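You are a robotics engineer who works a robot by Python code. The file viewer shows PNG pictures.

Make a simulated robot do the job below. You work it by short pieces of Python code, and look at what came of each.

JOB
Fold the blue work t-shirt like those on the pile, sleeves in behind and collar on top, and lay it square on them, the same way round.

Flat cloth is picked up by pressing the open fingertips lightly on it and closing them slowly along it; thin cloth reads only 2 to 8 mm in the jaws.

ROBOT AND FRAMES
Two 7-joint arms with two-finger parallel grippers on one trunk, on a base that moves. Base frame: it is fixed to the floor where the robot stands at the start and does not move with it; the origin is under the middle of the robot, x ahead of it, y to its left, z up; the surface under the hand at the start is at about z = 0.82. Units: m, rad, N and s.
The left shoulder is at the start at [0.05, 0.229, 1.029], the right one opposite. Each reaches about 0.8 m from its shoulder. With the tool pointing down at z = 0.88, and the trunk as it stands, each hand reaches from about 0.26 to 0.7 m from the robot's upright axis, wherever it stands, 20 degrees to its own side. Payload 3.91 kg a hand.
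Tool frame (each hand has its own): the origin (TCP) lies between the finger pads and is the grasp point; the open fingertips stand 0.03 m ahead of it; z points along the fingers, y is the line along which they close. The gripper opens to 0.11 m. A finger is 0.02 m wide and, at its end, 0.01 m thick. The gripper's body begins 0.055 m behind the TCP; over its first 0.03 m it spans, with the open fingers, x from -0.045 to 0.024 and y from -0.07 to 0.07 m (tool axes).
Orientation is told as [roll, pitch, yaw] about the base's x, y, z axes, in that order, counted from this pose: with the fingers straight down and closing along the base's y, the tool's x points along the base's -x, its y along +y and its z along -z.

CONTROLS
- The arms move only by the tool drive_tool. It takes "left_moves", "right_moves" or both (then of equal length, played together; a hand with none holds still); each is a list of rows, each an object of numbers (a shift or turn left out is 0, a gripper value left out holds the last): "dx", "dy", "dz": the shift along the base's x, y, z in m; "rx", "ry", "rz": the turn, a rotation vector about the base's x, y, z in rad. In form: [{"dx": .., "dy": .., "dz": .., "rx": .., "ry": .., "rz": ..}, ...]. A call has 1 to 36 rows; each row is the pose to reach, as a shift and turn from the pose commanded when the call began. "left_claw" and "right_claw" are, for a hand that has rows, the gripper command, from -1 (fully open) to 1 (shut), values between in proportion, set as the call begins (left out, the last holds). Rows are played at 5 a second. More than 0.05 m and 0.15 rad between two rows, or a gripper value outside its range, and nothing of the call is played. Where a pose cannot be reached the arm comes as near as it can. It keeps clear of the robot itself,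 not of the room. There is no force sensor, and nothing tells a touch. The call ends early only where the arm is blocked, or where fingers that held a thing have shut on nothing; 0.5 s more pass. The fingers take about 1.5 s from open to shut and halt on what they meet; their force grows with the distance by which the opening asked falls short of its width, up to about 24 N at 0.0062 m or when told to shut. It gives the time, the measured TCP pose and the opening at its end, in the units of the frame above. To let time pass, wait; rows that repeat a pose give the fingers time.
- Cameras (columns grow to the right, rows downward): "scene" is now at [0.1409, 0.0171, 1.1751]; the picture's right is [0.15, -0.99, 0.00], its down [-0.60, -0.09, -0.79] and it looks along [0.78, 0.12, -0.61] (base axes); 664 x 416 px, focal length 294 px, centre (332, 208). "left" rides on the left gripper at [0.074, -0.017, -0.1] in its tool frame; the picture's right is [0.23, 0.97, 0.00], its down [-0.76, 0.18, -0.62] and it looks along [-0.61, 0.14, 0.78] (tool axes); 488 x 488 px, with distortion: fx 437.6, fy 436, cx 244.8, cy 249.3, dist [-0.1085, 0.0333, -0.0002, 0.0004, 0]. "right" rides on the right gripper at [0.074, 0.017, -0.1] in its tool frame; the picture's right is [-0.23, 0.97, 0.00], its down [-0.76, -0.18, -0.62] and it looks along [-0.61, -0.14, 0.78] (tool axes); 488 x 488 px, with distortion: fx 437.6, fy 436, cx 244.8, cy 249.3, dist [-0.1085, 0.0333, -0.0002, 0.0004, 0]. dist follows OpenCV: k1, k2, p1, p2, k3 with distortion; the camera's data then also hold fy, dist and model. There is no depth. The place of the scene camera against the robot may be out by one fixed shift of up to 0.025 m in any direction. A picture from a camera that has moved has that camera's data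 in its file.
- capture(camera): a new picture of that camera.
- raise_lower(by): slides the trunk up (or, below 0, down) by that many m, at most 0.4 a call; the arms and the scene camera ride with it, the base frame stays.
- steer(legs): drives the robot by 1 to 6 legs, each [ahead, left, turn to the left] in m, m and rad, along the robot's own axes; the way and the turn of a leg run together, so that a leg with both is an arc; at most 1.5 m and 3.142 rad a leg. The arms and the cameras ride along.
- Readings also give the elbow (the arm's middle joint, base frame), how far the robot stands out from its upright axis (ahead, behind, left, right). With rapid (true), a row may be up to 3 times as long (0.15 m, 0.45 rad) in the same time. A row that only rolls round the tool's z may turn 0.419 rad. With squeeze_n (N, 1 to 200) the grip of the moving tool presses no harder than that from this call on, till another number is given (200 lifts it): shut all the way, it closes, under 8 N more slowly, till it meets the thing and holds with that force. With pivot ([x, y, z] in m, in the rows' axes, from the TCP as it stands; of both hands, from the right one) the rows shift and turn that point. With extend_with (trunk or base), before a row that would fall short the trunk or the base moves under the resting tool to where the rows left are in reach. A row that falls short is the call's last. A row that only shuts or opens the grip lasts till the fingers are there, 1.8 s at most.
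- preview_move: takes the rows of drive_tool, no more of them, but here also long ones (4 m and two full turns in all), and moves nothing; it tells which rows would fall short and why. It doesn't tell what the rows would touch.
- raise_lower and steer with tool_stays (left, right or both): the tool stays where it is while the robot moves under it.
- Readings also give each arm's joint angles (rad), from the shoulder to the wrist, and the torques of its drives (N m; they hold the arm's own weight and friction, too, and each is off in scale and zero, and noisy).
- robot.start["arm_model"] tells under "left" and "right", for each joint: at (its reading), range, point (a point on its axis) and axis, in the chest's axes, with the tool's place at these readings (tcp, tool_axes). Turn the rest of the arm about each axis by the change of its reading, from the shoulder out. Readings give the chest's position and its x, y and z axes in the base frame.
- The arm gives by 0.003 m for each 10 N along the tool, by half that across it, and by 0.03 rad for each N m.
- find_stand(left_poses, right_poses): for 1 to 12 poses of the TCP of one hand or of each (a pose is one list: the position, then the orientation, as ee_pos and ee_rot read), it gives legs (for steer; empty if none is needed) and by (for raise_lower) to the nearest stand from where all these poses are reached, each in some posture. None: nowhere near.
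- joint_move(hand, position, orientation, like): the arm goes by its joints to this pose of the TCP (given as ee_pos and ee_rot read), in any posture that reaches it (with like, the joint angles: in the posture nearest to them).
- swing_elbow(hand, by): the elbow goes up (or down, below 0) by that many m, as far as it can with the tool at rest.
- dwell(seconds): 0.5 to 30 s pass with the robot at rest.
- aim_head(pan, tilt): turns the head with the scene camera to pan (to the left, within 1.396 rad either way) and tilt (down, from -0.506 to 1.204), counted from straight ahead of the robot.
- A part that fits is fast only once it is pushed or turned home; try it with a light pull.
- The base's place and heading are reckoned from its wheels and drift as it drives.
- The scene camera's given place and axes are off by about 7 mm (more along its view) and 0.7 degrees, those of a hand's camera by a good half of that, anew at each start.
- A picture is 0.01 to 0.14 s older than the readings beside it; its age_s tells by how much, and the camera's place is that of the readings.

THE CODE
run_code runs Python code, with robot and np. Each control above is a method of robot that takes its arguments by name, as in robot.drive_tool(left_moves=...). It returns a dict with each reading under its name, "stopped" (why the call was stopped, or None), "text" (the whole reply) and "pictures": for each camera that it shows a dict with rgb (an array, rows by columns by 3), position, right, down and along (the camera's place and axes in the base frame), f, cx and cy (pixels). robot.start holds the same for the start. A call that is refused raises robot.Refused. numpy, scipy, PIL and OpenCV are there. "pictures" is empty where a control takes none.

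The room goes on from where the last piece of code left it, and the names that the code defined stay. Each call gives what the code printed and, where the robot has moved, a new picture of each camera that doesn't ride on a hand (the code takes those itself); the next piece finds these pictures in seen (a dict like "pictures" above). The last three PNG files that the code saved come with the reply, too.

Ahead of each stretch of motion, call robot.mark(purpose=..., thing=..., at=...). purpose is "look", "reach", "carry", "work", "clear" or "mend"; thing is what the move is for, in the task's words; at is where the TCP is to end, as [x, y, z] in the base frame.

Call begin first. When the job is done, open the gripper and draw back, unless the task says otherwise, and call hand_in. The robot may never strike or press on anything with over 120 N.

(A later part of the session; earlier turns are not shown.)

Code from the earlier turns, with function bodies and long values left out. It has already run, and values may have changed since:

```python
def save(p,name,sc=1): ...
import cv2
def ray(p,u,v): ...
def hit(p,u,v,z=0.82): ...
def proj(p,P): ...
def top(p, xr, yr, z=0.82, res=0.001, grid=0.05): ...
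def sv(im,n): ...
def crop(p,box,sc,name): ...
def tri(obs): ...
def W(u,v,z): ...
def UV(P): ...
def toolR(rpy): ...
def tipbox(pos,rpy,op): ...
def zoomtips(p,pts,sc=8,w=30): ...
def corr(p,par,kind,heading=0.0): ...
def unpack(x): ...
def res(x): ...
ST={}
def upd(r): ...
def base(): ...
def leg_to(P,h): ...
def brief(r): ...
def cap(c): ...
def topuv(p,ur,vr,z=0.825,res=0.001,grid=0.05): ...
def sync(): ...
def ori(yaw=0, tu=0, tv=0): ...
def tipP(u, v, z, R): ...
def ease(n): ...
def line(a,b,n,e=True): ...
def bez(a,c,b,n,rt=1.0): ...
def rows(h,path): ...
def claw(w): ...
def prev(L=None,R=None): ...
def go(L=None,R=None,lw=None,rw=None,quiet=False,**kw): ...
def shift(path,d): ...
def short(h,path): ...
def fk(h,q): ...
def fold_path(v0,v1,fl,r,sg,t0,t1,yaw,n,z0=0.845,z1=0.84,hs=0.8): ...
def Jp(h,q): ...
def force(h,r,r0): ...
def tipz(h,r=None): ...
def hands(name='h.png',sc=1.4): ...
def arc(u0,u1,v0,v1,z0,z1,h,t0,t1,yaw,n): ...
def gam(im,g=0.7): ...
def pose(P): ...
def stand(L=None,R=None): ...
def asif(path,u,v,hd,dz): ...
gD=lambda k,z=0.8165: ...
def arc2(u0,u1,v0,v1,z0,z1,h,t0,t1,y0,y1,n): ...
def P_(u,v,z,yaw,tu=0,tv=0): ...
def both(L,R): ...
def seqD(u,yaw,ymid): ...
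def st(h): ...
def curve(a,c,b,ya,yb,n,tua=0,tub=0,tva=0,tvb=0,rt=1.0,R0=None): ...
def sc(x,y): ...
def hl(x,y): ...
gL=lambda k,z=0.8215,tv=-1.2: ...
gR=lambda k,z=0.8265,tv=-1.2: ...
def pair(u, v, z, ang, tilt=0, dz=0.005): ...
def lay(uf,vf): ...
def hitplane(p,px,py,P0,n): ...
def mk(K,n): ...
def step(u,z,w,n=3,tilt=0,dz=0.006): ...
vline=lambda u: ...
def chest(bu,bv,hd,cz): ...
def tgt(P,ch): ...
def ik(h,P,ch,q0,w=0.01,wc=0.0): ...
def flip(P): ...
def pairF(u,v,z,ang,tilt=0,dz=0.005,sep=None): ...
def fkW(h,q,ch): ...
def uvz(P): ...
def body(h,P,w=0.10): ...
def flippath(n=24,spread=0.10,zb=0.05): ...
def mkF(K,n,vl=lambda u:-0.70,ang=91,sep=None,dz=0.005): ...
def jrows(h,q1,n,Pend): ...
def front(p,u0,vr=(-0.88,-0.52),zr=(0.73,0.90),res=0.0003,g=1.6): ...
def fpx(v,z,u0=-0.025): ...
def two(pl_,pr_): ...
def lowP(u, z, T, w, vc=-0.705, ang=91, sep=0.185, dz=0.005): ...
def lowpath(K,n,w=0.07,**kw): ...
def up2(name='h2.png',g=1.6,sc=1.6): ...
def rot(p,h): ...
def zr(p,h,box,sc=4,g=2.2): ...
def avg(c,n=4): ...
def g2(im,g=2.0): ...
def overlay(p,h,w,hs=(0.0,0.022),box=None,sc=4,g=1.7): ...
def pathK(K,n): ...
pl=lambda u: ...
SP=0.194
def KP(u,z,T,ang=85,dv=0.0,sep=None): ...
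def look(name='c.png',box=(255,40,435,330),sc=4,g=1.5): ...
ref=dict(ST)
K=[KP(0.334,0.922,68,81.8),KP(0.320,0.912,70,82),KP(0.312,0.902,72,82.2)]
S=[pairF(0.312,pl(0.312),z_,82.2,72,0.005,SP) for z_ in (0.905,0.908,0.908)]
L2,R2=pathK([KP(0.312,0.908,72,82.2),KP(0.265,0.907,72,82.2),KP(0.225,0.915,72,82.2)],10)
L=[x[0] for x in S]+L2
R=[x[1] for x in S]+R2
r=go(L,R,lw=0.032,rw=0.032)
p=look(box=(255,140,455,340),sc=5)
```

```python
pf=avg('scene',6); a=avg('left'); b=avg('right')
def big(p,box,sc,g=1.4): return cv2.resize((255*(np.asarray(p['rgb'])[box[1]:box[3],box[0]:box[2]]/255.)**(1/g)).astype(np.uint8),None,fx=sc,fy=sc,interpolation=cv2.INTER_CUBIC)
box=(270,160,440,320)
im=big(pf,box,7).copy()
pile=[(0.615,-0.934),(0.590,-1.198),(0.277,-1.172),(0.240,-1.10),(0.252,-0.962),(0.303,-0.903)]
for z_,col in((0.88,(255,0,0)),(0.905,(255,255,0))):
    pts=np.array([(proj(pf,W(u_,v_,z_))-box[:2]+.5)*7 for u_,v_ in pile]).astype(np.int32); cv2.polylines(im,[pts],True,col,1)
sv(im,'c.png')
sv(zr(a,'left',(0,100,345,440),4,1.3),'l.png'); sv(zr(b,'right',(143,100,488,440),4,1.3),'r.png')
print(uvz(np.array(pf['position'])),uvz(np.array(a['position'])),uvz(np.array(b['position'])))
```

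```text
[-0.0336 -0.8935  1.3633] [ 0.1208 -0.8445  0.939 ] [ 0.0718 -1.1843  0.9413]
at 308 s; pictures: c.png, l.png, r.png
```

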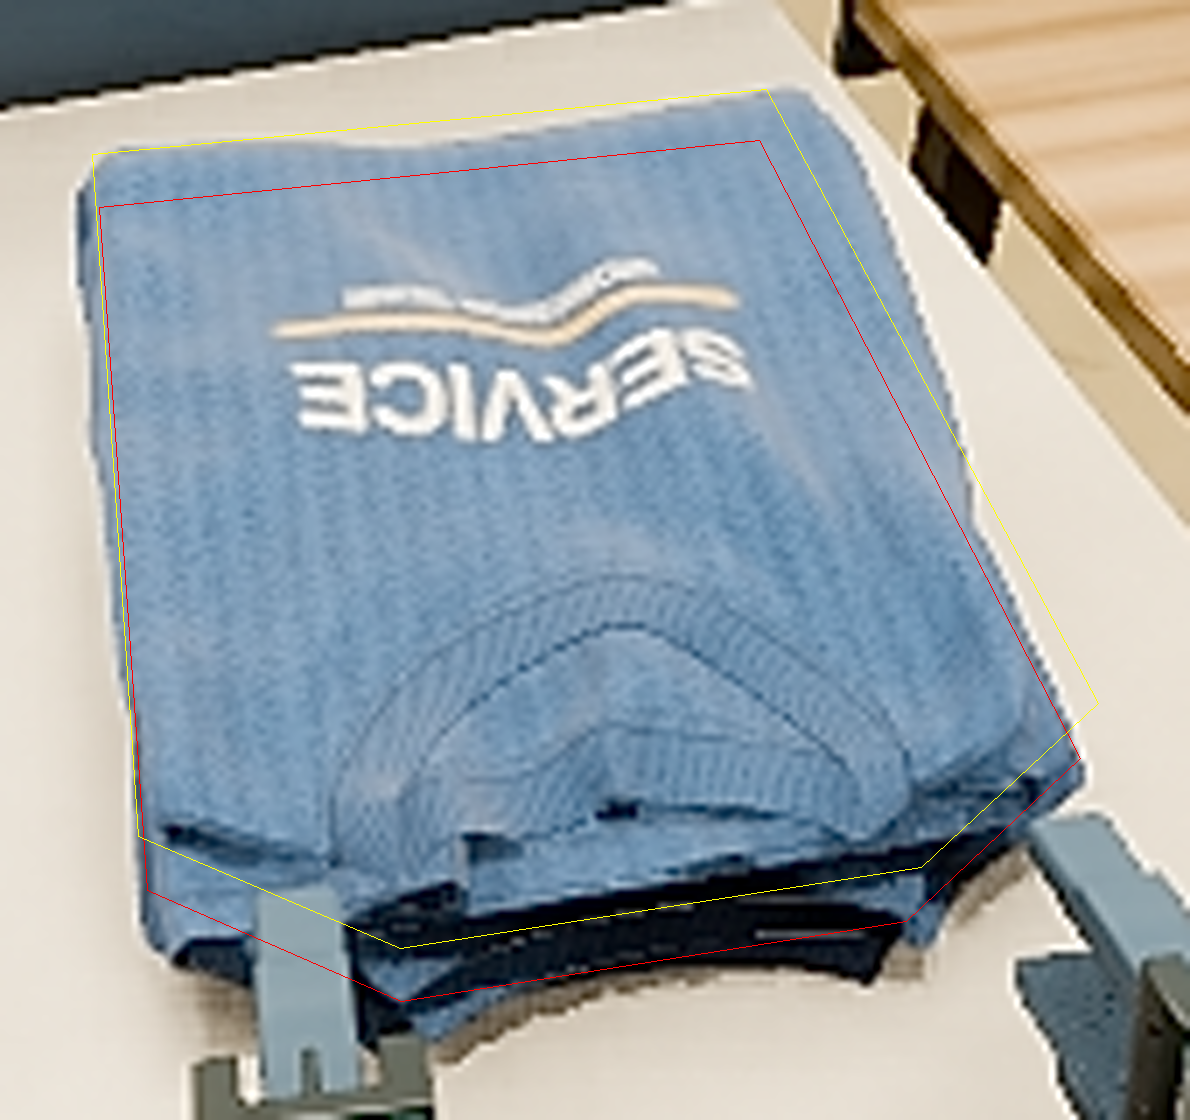

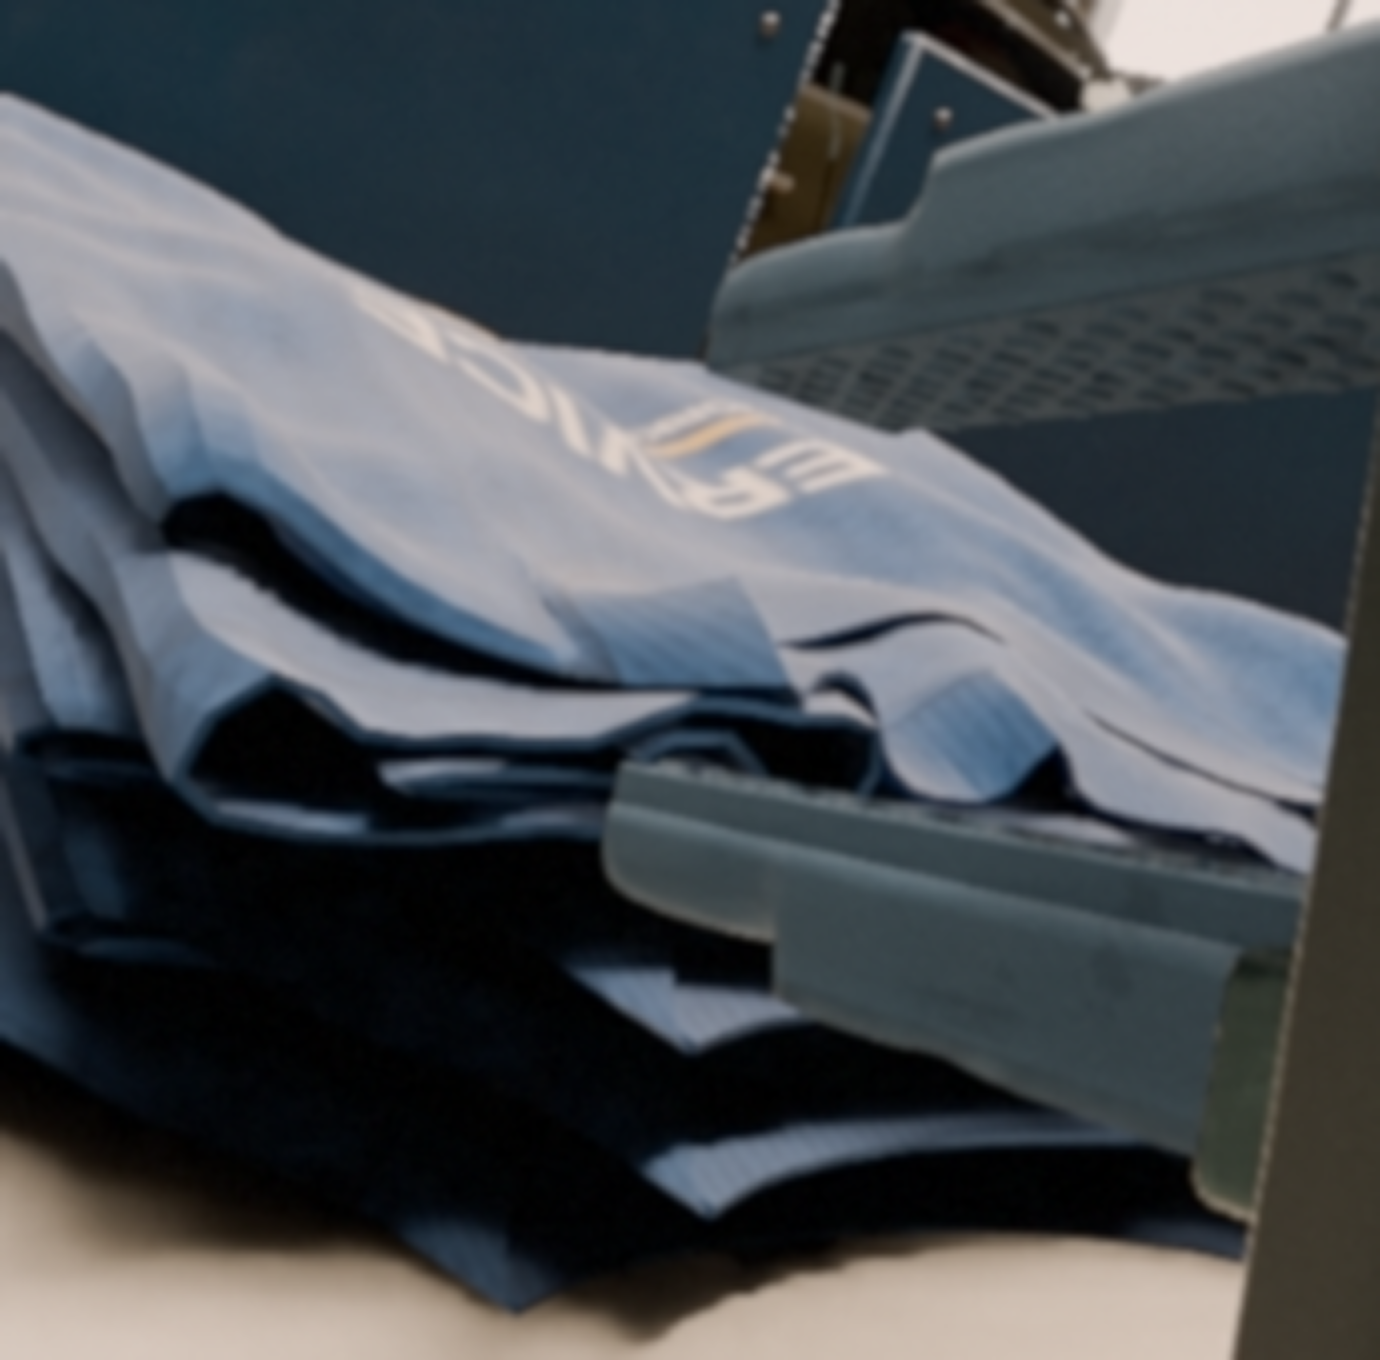

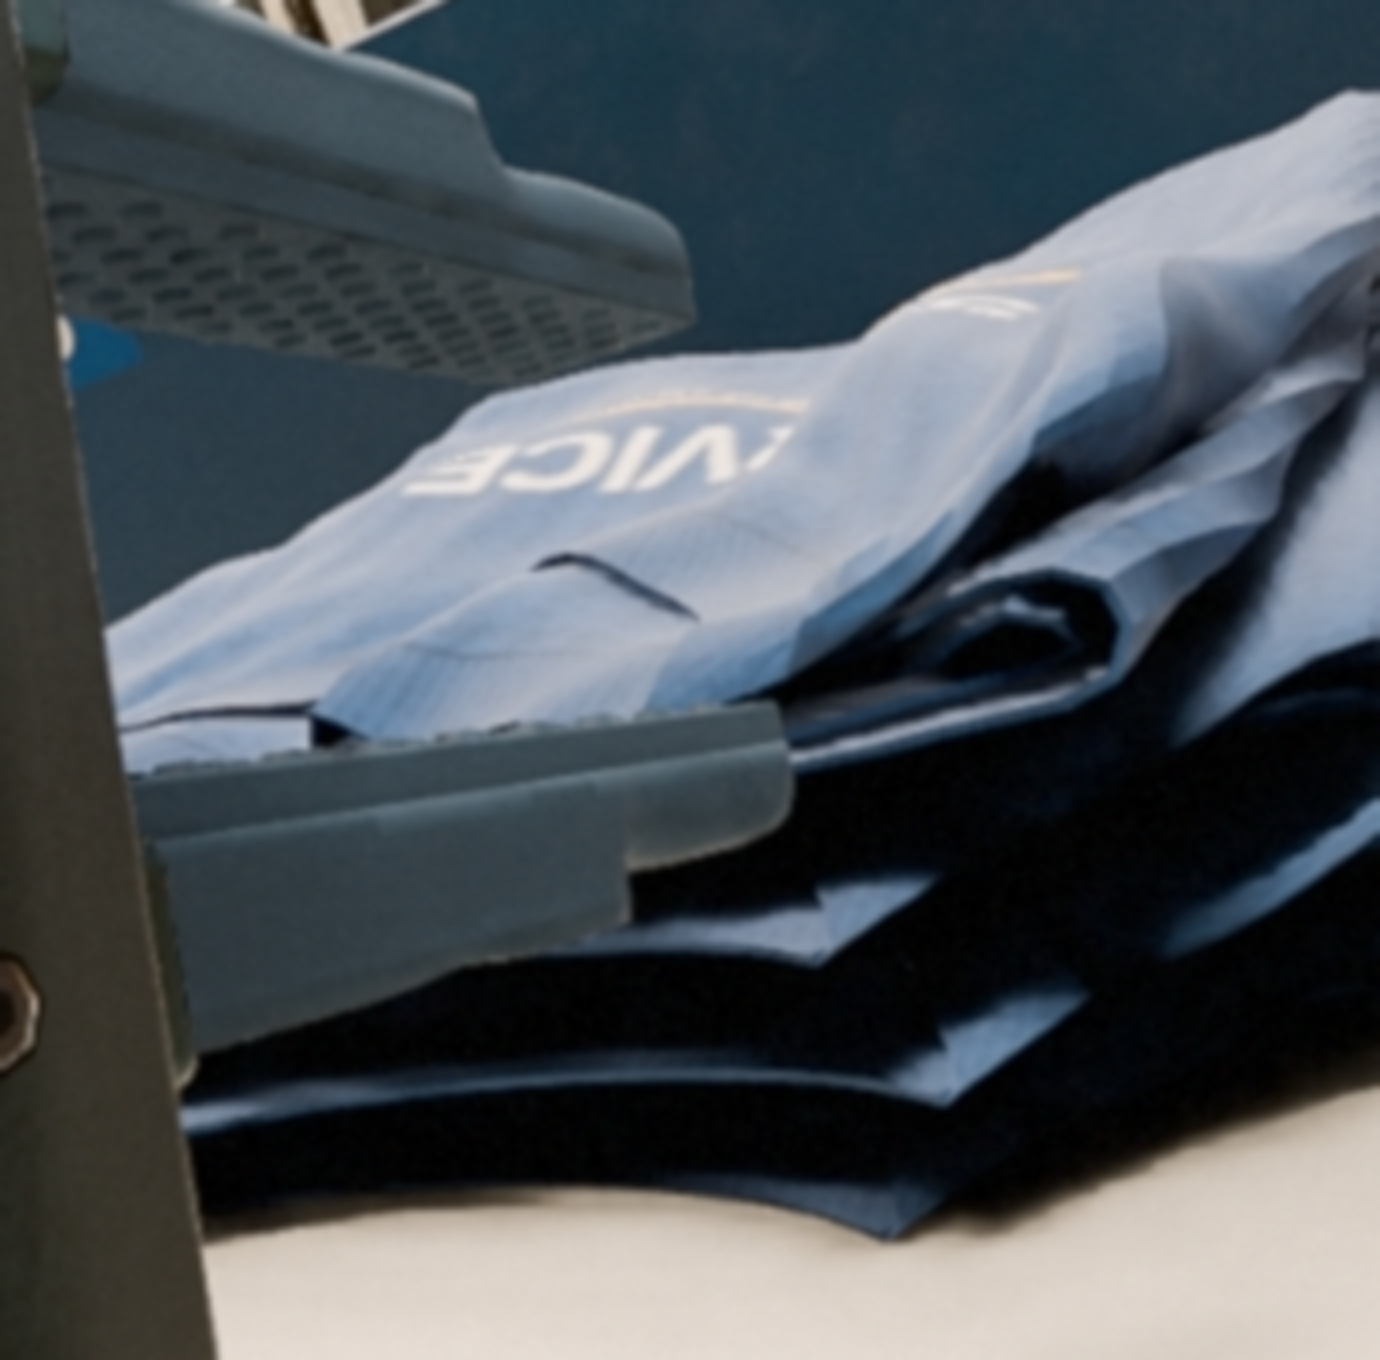

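```python
K=[[0.225,0.915,72,pl(0.225),82.2,SP],[0.205,0.96,66,pl(0.2),82.2,0.23],[0.19,1.04,52,pl(0.19),82.2,0.32]]
L,R=pathK(K,8)
t=both(L,R); print(t)
if t.startswith('every'):
    robot.mark(purpose='clear',thing='folded blue work t-shirt on the pile',at=[float(x) for x in L[-1][0]])
    r=go(L,R,lw=0.11,rw=0.11)
    a,b=up2(g=1.3)
    pf=avg('scene',4); sv(big(pf,(240,140,480,340),5,1.2),'c.png')
    sv(g2(topuv(pf,(0.18,0.70),(-1.30,-0.82),z=0.90,res=0.0006),1.3),'t.png')
```

```text
left hand would fall short: row 8 (row 8: joint 4 at its end (1 is at the shoulder); short by 0.016 m and 0.035 rad; the last pose is in reach with the trunk moved by -0.2 m; with extend_with the robot looks for a place from which the rows are in reach)
right hand would fall short: row 6, 7, 8 (row 6: joint 4 at its end (1 is at the shoulder); short by 0.024 m and 0.052 rad; the last pose is in reach with the trunk moved by -0.2 m; with extend_with the robot looks for a place from which the rows are in reach)
at 308 s; pictures: scene
```

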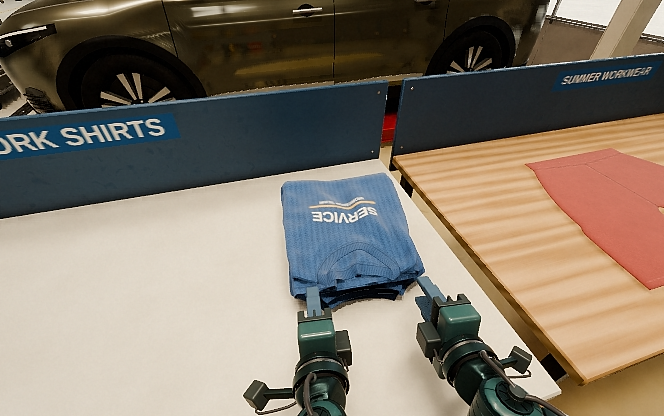

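```python
K=[[0.225,0.915,72,pl(0.225),82.2,SP],[0.215,0.945,66,pl(0.215),82.2,0.205],[0.215,0.985,58,pl(0.215),82.2,0.22]]
L,R=pathK(K,5)
t=both(L,R); print(t)
if t.startswith('every'):
    robot.mark(purpose='clear',thing='folded blue work t-shirt on the pile',at=[float(x) for x in L[-1][0]-0.15*np.array([np.cos(-0.158),np.sin(-0.158),0])])
    r=go(L,R,lw=0.11,rw=0.11)
    a,b=up2(g=1.3)
    r=robot.steer(legs=[[-0.15,0.0,0.0]]); upd(r); sync(); brief(r)
    pf=avg('scene',4); sv(big(pf,(240,110,480,310),5,1.2),'c.png')
    sv(g2(topuv(pf,(0.18,0.70),(-1.30,-0.82),z=0.90,res=0.0006),1.3),'t.png')
```

```text
every row is in reach
stopped None t 309.7 base [ 0.4237 -0.8844 -0.158 ] [-0.1718 -0.8681]
left uvz [ 0.2039 -0.9178] 0.9998 rot [1.012, -0.004, -1.55] op 0.1096 tq [5.35, -1.89, 0.7, 3.15, -0.67, 0.78, 0.14]
right uvz [ 0.1742 -1.1355] 1.0066 rot [-1.012, -0.002, 1.597] op 0.1096 tq [6.52, 3.48, 4.0, 4.29, -0.86, 0.47, -0.05]
  left meas-cmd [-0.0009  0.0002 -0.0011]
  right meas-cmd [-0.0007  0.0005  0.0007]
stopped None t 311.4 base [ 0.2723 -0.8578 -0.158 ] [-0.317  -0.8177]
left uvz [ 0.0574 -0.8676] 1.0 rot [1.016, -0.004, -1.546] op 0.1096 tq [5.33, -1.93, 1.31, 3.26, -0.65, 0.66, 0.1]
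right uvz [ 0.0284 -1.0857] 1.0065 rot [-1.016, -0.001, 1.599] op 0.1096 tq [7.44, 2.95, 3.85, 4.33, -0.8, 0.39, -0.09]
at 311 s; pictures: scene, h2.png, c.png, t.png
```

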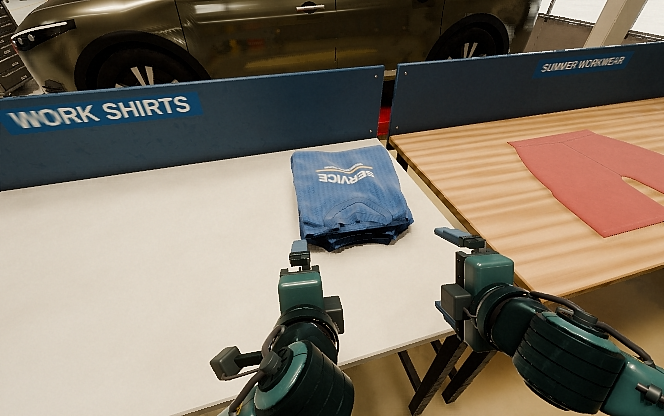

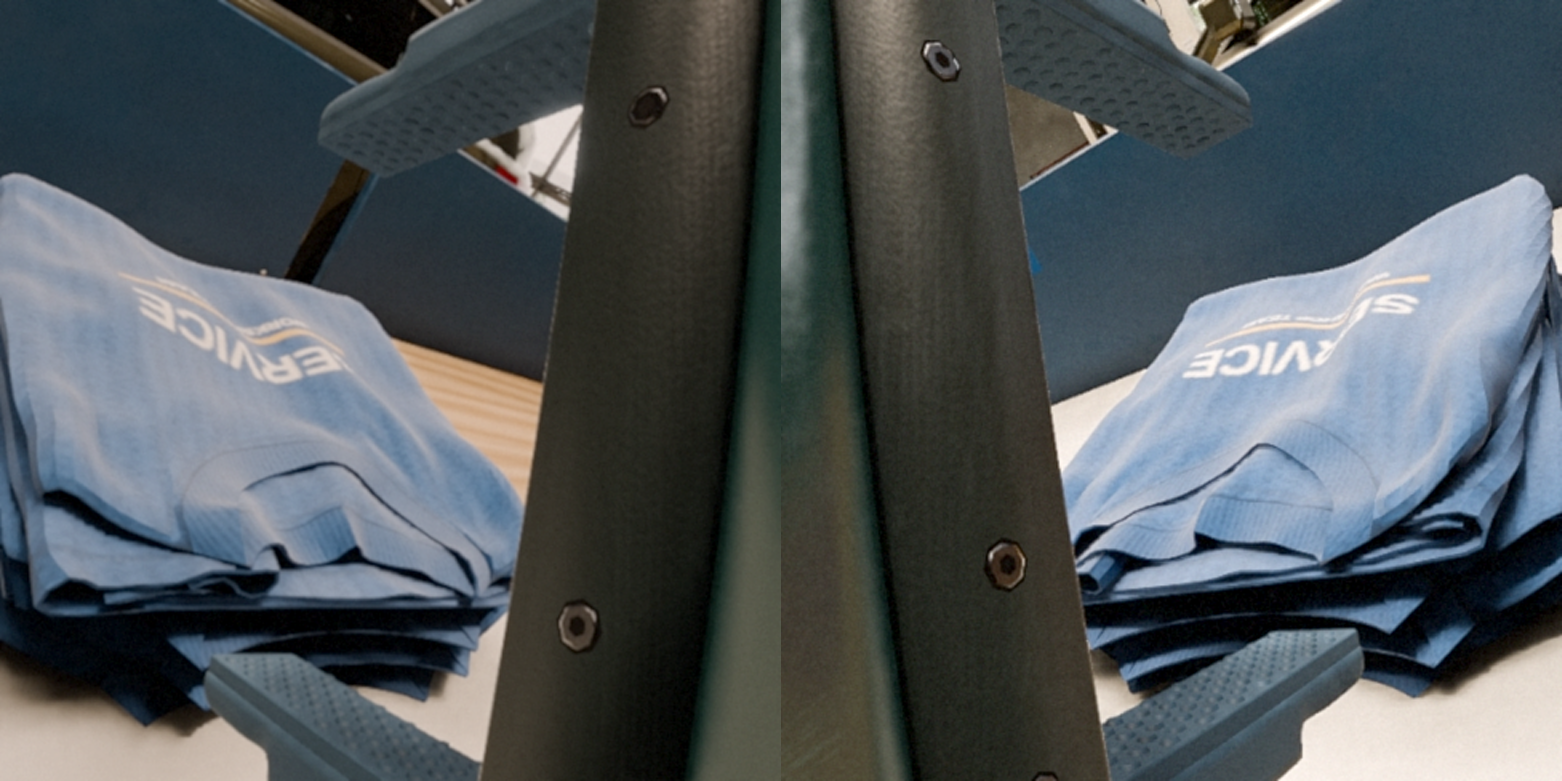

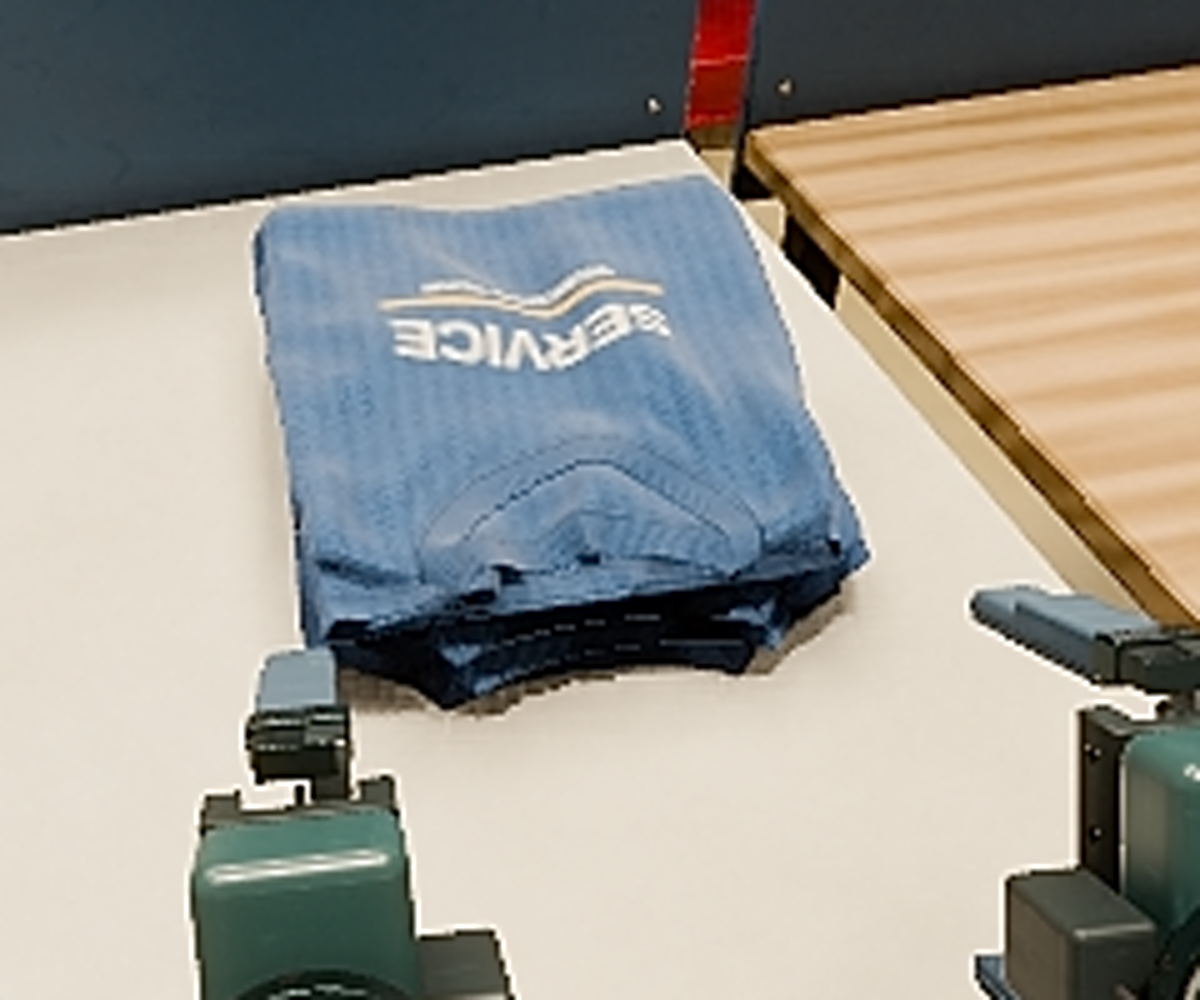

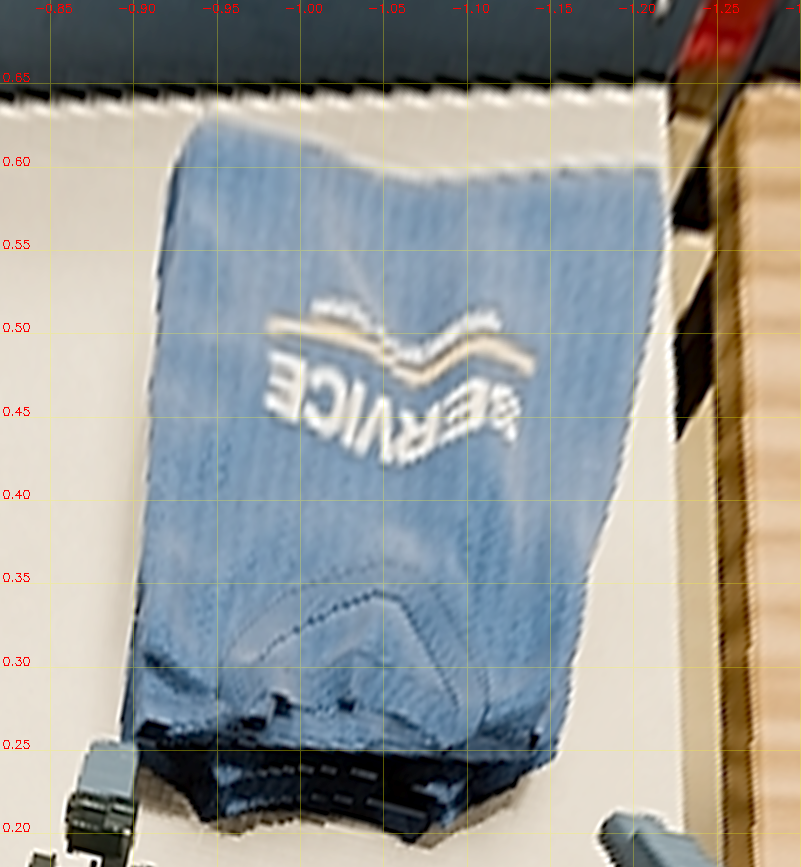

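Request:
hand_in()

```text
Handed in.
```

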